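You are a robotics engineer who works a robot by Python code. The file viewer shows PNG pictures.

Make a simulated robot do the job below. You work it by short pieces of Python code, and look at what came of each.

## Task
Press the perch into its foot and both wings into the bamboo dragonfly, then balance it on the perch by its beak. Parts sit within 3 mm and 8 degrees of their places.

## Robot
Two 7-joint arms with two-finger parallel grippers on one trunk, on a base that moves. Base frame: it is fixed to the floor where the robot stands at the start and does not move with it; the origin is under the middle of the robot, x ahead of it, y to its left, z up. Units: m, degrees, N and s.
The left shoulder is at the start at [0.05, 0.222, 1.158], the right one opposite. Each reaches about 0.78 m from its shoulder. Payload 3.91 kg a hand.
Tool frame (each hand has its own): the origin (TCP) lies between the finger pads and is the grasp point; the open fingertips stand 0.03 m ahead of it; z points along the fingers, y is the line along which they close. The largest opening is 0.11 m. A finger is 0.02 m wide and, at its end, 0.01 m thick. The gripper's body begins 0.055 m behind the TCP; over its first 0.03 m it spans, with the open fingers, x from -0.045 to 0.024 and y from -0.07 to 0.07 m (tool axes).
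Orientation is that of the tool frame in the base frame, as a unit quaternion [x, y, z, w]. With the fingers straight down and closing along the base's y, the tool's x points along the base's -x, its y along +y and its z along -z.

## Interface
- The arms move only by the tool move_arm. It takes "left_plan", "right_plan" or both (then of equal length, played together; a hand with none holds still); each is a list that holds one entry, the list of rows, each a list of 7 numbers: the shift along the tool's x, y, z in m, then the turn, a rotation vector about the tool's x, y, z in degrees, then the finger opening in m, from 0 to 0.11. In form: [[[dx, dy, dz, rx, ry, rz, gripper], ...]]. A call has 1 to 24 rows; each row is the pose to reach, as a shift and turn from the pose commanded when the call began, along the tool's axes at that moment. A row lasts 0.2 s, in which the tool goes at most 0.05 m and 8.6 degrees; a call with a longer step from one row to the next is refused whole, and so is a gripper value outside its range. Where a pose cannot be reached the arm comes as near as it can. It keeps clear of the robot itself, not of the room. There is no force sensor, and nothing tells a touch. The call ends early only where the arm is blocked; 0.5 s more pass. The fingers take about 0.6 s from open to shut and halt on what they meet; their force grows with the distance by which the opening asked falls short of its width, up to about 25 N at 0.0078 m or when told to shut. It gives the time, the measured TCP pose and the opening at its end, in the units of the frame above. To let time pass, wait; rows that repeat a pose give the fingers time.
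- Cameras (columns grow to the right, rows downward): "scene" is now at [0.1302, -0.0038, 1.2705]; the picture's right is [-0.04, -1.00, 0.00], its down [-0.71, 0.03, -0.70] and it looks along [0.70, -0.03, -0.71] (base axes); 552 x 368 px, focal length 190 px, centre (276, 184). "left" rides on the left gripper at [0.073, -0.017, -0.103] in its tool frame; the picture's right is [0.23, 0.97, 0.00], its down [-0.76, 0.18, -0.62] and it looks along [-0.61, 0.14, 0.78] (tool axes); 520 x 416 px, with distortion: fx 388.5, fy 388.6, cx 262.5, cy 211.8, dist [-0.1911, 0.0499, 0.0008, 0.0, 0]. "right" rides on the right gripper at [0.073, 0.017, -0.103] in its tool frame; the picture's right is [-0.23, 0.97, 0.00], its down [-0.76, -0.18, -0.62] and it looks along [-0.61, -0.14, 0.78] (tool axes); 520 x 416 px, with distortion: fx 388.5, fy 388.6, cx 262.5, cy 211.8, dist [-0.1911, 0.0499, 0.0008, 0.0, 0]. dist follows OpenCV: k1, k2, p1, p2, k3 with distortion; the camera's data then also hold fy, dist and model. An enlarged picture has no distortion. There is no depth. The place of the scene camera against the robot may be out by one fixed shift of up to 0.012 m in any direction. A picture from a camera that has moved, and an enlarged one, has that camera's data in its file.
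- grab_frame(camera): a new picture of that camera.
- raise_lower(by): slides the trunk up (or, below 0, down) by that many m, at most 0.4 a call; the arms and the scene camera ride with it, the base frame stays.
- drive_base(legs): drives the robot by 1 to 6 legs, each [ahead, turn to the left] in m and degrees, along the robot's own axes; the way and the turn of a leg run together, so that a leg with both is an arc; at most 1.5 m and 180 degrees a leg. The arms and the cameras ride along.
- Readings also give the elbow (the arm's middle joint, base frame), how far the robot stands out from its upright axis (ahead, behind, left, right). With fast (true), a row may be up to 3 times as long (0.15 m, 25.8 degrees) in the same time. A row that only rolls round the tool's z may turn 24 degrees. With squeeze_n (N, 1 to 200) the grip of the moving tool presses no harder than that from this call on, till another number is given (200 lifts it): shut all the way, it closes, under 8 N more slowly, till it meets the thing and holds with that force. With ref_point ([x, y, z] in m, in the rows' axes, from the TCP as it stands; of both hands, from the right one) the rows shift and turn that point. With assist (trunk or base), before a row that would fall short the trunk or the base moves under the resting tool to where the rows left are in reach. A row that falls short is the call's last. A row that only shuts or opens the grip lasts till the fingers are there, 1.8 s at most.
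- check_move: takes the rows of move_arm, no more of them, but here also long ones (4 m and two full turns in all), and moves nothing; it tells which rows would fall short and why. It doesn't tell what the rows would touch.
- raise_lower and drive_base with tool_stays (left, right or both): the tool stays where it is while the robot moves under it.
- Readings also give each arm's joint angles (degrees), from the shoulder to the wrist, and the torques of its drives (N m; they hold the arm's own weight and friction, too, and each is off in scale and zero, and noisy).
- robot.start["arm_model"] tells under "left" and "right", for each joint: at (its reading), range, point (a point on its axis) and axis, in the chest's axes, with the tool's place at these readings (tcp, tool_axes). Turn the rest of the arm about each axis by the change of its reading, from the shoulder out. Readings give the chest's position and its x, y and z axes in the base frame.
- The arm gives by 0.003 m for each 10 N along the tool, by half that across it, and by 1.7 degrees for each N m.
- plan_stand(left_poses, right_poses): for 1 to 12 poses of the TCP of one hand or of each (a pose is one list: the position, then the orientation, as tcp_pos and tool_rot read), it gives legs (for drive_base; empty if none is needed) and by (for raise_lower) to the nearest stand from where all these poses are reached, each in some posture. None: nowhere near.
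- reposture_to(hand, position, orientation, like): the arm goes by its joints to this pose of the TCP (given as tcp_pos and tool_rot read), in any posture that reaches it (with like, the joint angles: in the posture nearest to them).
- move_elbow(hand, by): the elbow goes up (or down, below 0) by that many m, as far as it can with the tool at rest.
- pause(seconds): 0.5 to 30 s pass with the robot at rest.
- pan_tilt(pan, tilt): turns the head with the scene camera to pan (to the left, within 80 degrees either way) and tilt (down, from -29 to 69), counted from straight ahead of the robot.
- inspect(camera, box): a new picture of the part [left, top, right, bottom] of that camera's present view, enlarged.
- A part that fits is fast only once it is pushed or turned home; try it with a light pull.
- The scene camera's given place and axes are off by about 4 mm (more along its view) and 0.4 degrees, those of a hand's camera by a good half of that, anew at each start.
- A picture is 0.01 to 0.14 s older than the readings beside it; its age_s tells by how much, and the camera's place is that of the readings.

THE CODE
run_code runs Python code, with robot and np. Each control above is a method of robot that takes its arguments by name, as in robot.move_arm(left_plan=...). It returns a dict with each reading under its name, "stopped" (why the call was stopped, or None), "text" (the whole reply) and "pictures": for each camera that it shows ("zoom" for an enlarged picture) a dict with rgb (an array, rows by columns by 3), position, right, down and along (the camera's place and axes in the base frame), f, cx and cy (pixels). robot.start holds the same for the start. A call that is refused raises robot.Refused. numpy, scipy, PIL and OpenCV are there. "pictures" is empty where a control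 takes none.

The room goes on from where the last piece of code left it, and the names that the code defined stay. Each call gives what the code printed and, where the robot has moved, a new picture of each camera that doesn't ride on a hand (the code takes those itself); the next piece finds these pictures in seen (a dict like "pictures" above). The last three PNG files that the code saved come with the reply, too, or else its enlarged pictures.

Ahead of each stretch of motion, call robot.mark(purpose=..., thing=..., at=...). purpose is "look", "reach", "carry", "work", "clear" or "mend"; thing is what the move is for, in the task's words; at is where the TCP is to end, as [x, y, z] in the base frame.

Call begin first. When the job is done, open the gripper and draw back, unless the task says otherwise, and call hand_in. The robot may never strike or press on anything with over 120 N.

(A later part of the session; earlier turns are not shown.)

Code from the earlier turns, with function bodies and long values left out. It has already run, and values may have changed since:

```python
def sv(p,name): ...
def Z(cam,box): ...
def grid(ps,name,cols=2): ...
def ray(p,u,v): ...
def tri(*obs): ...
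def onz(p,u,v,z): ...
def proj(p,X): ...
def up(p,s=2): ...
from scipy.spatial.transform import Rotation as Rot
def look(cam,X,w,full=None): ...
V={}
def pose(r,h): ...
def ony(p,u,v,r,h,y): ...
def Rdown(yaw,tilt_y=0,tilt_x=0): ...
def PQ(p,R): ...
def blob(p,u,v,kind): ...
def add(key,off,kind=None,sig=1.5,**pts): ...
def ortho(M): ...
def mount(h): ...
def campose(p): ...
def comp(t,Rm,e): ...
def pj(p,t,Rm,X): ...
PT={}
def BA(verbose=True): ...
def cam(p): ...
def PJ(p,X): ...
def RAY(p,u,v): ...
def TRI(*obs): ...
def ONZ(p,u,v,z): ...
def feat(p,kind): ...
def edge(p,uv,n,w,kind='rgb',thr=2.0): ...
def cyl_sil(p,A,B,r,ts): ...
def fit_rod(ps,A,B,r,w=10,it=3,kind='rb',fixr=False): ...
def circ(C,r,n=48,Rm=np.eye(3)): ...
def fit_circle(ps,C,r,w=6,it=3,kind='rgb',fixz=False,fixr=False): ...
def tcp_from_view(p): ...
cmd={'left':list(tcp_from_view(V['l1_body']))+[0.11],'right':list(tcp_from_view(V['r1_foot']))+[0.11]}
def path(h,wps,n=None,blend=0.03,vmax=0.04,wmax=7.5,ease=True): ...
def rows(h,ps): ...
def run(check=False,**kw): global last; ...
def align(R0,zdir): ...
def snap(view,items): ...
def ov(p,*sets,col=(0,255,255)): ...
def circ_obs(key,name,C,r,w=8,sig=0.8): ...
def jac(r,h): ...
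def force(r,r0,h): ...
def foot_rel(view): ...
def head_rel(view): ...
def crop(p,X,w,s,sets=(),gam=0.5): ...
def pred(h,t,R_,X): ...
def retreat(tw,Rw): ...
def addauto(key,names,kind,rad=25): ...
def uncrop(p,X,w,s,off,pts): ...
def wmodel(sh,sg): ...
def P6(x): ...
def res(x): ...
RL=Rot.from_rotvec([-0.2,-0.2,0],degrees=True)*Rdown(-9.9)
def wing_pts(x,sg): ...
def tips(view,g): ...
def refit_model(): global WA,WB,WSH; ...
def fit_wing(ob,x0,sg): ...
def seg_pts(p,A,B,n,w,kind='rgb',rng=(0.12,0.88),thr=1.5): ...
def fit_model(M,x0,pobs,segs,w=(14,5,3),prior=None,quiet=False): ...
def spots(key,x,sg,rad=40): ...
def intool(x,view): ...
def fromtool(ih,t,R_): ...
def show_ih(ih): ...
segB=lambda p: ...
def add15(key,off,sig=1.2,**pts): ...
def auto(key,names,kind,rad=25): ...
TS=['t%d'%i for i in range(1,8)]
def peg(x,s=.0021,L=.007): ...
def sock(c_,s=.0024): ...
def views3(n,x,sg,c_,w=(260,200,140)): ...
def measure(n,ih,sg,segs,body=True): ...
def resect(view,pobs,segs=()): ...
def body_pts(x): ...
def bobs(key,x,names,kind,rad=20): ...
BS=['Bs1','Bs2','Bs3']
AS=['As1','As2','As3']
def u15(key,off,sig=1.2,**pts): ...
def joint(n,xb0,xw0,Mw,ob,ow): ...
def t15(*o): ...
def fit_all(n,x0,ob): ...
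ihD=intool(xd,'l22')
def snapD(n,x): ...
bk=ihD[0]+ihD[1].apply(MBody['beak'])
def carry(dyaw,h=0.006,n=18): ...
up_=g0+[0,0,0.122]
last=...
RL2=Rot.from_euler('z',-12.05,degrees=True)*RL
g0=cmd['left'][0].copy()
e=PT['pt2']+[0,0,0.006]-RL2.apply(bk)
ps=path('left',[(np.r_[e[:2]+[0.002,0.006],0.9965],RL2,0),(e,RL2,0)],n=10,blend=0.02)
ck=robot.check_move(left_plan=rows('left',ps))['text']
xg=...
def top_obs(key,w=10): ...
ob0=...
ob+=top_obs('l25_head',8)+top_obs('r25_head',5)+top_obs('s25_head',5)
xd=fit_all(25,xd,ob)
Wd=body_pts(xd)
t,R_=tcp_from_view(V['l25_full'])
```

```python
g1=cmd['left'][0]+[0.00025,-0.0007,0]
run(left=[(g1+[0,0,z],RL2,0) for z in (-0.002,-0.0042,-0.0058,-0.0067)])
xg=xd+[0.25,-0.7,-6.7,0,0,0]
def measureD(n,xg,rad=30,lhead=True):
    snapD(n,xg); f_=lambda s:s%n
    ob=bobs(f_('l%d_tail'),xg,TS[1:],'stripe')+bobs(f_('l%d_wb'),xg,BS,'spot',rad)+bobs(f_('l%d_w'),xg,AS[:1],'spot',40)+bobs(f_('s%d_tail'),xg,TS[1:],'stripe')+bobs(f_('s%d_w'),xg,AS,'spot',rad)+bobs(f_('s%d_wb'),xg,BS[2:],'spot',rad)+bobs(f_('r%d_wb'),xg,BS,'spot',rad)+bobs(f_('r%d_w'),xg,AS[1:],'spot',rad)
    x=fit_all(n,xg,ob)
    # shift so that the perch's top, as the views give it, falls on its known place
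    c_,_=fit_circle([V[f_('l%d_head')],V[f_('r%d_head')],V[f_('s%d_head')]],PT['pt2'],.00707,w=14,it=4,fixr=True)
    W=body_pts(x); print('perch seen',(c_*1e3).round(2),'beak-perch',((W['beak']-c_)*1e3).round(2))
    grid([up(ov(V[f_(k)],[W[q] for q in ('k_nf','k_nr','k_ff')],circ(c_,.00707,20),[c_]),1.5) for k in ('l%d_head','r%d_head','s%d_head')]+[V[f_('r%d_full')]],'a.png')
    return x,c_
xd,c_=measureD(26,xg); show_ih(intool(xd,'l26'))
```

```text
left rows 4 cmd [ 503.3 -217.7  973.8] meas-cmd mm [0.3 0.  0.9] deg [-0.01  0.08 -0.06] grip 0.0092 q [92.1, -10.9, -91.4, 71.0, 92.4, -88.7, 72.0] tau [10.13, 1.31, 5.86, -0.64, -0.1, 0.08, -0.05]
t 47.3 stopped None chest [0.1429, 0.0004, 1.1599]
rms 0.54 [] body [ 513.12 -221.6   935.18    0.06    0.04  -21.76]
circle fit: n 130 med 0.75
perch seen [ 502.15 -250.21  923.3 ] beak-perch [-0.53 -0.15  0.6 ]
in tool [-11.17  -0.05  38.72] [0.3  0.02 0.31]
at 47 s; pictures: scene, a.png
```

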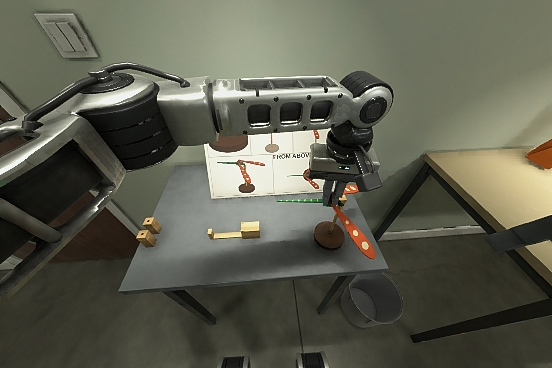

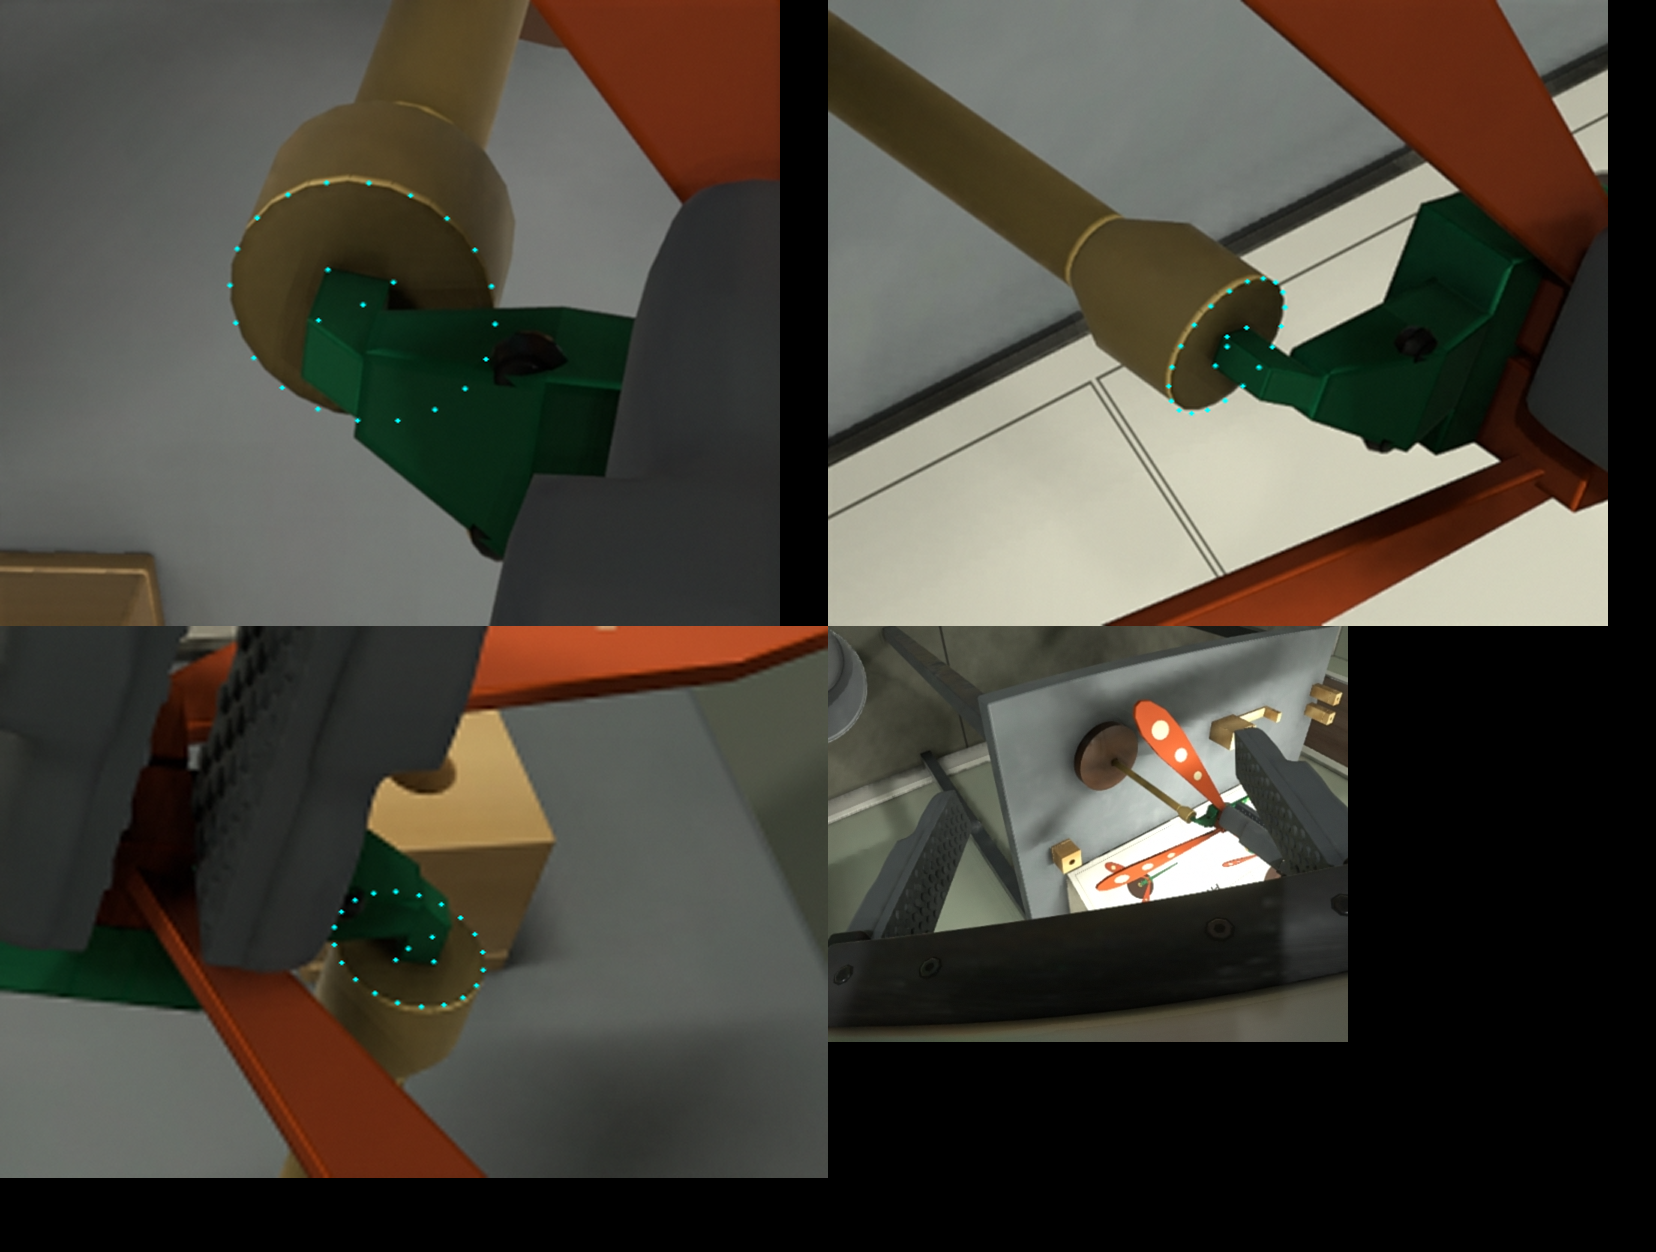

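```python
g2=cmd['left'][0]+[0.0003,0.0001,-0.0004]
robot.mark(purpose="clear",thing="bamboo dragonfly",at=list(map(float,g2+[0,0,0.05])))
run(left=[(g2,RL2,0),(g2,RL2,0.0125),(g2,RL2,0.022)])
xd2,c_=measureD(27,xd,rad=45)
```

```text
left rows 3 cmd [ 503.6 -217.6  973.4] meas-cmd mm [ 0.1 -0.1  1.3] deg [-0.01  0.08 -0.06] grip 0.0224 q [92.1, -10.9, -91.4, 71.0, 92.4, -88.7, 72.0] tau [9.9, 1.26, 5.66, -0.61, -0.02, -0.01, -0.01]
t 48.2 stopped None chest [0.1429, 0.0004, 1.1599]
rms 0.52 [] body [ 513.23 -221.55  934.65   -0.24    0.01  -21.77]
circle fit: n 123 med 0.97
perch seen [ 502.18 -250.23  923.42] beak-perch [-0.48 -0.13  0.12]
at 48 s; pictures: scene, a.png
```

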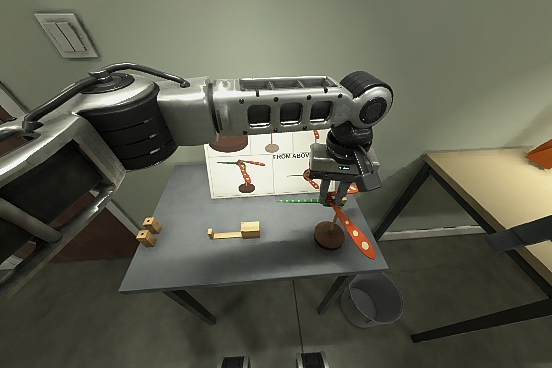

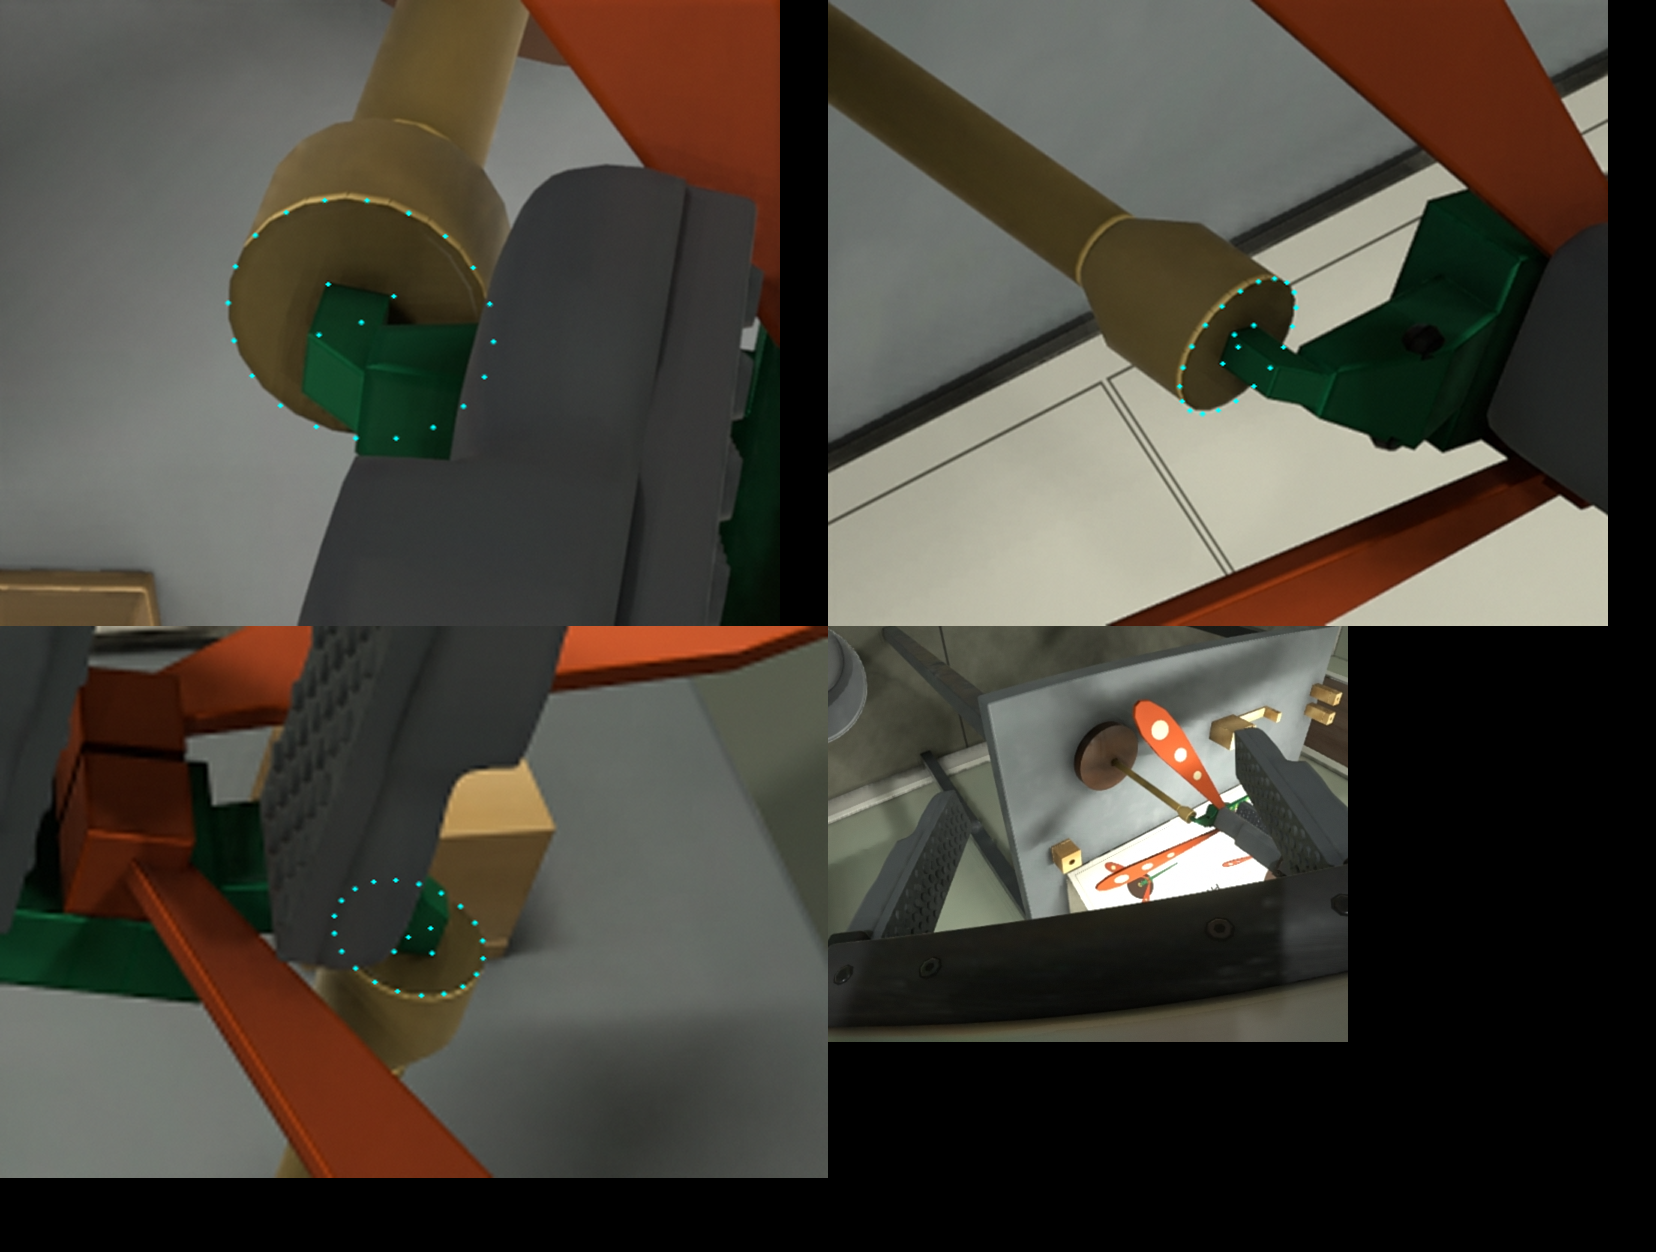

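```python
g3=cmd['left'][0].copy(); end=np.array([0.50,-0.04,1.06])
ps=path('left',[(g3+[0,0,0.06],RL2,0.03),(end,RL2,0.11)],n=11,blend=0.03)
print(np.array([np.r_[p[0]-g3,p[2]] for p in ps]).round(3))
ck=robot.check_move(left_plan=rows('left',ps))['text']; print(ck)
if ck.startswith('every'):
    robot.mark(purpose="clear",thing="bamboo dragonfly",at=list(map(float,end)))
    run(left=ps)
    import time
    def final(n):
        W=body_pts(xd2); k=W['beak']
        s_=snap('s%d'%n,dict(head=(k+[0.003,0.012,0.004],30),wb=(W['Bs2'],56),w=(W['As2'],70),tail=(W['t4'],70),all=(k-[0,0,0.03],170)))
        b_=snap('r%d'%n,dict(head=(k+[0.004,0.012,0.006],84),wb=(W['Bs2'],110),w=(W['As2'],150),foot=(PT['frim'],140)))
        f_=lambda s:s%n
        ob=bobs(f_('s%d_tail'),xd2,TS,'stripe')+bobs(f_('s%d_w'),xd2,AS,'spot',30)+bobs(f_('s%d_wb'),xd2,BS,'spot',30)+bobs(f_('r%d_wb'),xd2,BS,'spot',30)+bobs(f_('r%d_w'),xd2,AS,'spot',30)
        x=fit_all(n,xd2,ob)
        c_,_=fit_circle([b_[1],s_[1]],PT['pt2'],.00707,w=12,it=4,fixr=True); print('beak-perch',((body_pts(x)['beak']-c_)*1e3).round(2))
        rim,_=fit_circle([b_[4],s_[5]],PT['frim'],.042,w=8,fixr=True); print('top-rim',((c_-rim)*1e3).round(1),'rim',(rim*1e3).round(1))
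        return s_,b_
    s_,b_=final(28); time.sleep(3); s_,b_=final(29)
    grid([up(s_[5],1.5),up(s_[1],1.5),up(b_[1],1.5),up(b_[0],1.5)],'a.png')
```

```text
[[ 0.     0.     0.005  0.023]
 [ 0.     0.     0.02   0.025]
 [-0.     0.001  0.042  0.028]
 [-0.     0.019  0.061  0.038]
 [-0.001  0.048  0.067  0.052]
 [-0.002  0.079  0.072  0.066]
 [-0.002  0.109  0.076  0.079]
 [-0.003  0.136  0.08   0.091]
 [-0.003  0.158  0.084  0.101]
 [-0.004  0.172  0.086  0.108]
 [-0.004  0.178  0.087  0.11 ]]
every row is in reach
left rows 11 cmd [ 500.  -40. 1060.] meas-cmd mm [-0.5  0.8  0.7] deg [-0.28 -0.1  -0.06] grip 0.1103 q [99.0, 23.3, -81.2, 109.6, 101.7, -98.3, 78.0] tau [9.29, 0.48, 5.39, -1.87, -0.02, -0.01, 0.05]
t 50.9 stopped None chest [0.142, 0.0003, 1.1549]
rms 0.4 [] body [ 512.74 -221.34  934.77   -0.1     0.05  -21.73]
circle fit: n 90 med 0.51
beak-perch [-0.18 -0.01  0.45]
circle fit: n 94 med 0.24
top-rim [ -0.3  -0.3 132.7] rim [ 501.7 -249.8  790.4]
rms 0.41 [] body [ 512.74 -221.33  934.78   -0.1     0.05  -21.73]
circle fit: n 89 med 0.52
beak-perch [-0.16 -0.    0.44]
circle fit: n 94 med 0.24
top-rim [ -0.3  -0.3 132.8] rim [ 501.7 -249.8  790.4]
at 51 s; pictures: scene, a.png
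```

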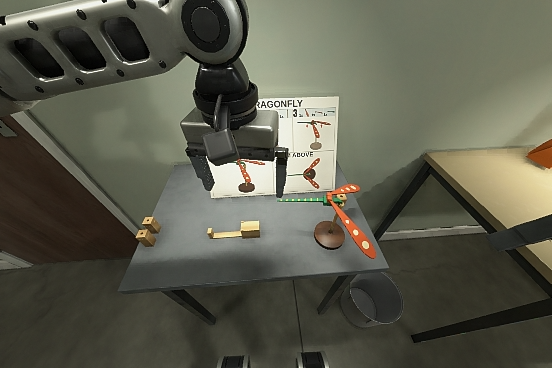

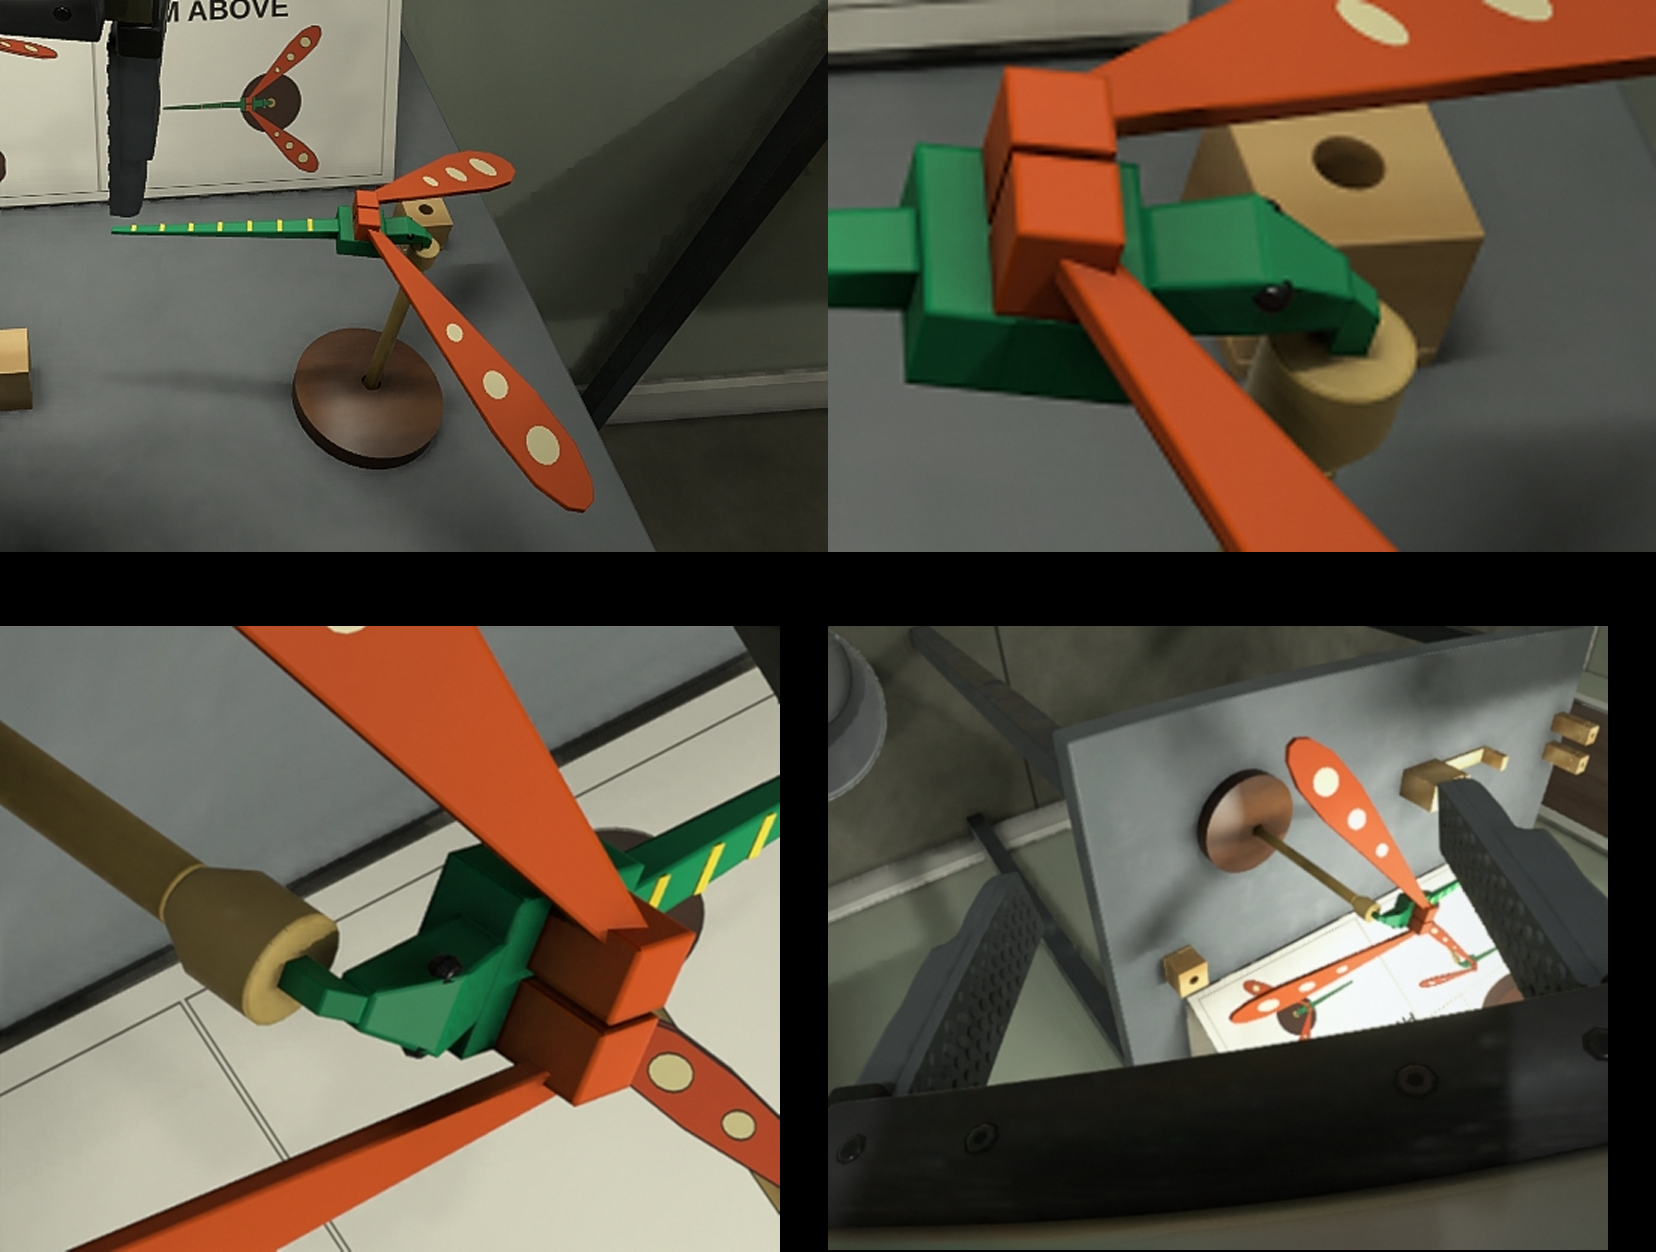

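Request:
hand_in()

```text
Handed in.
```

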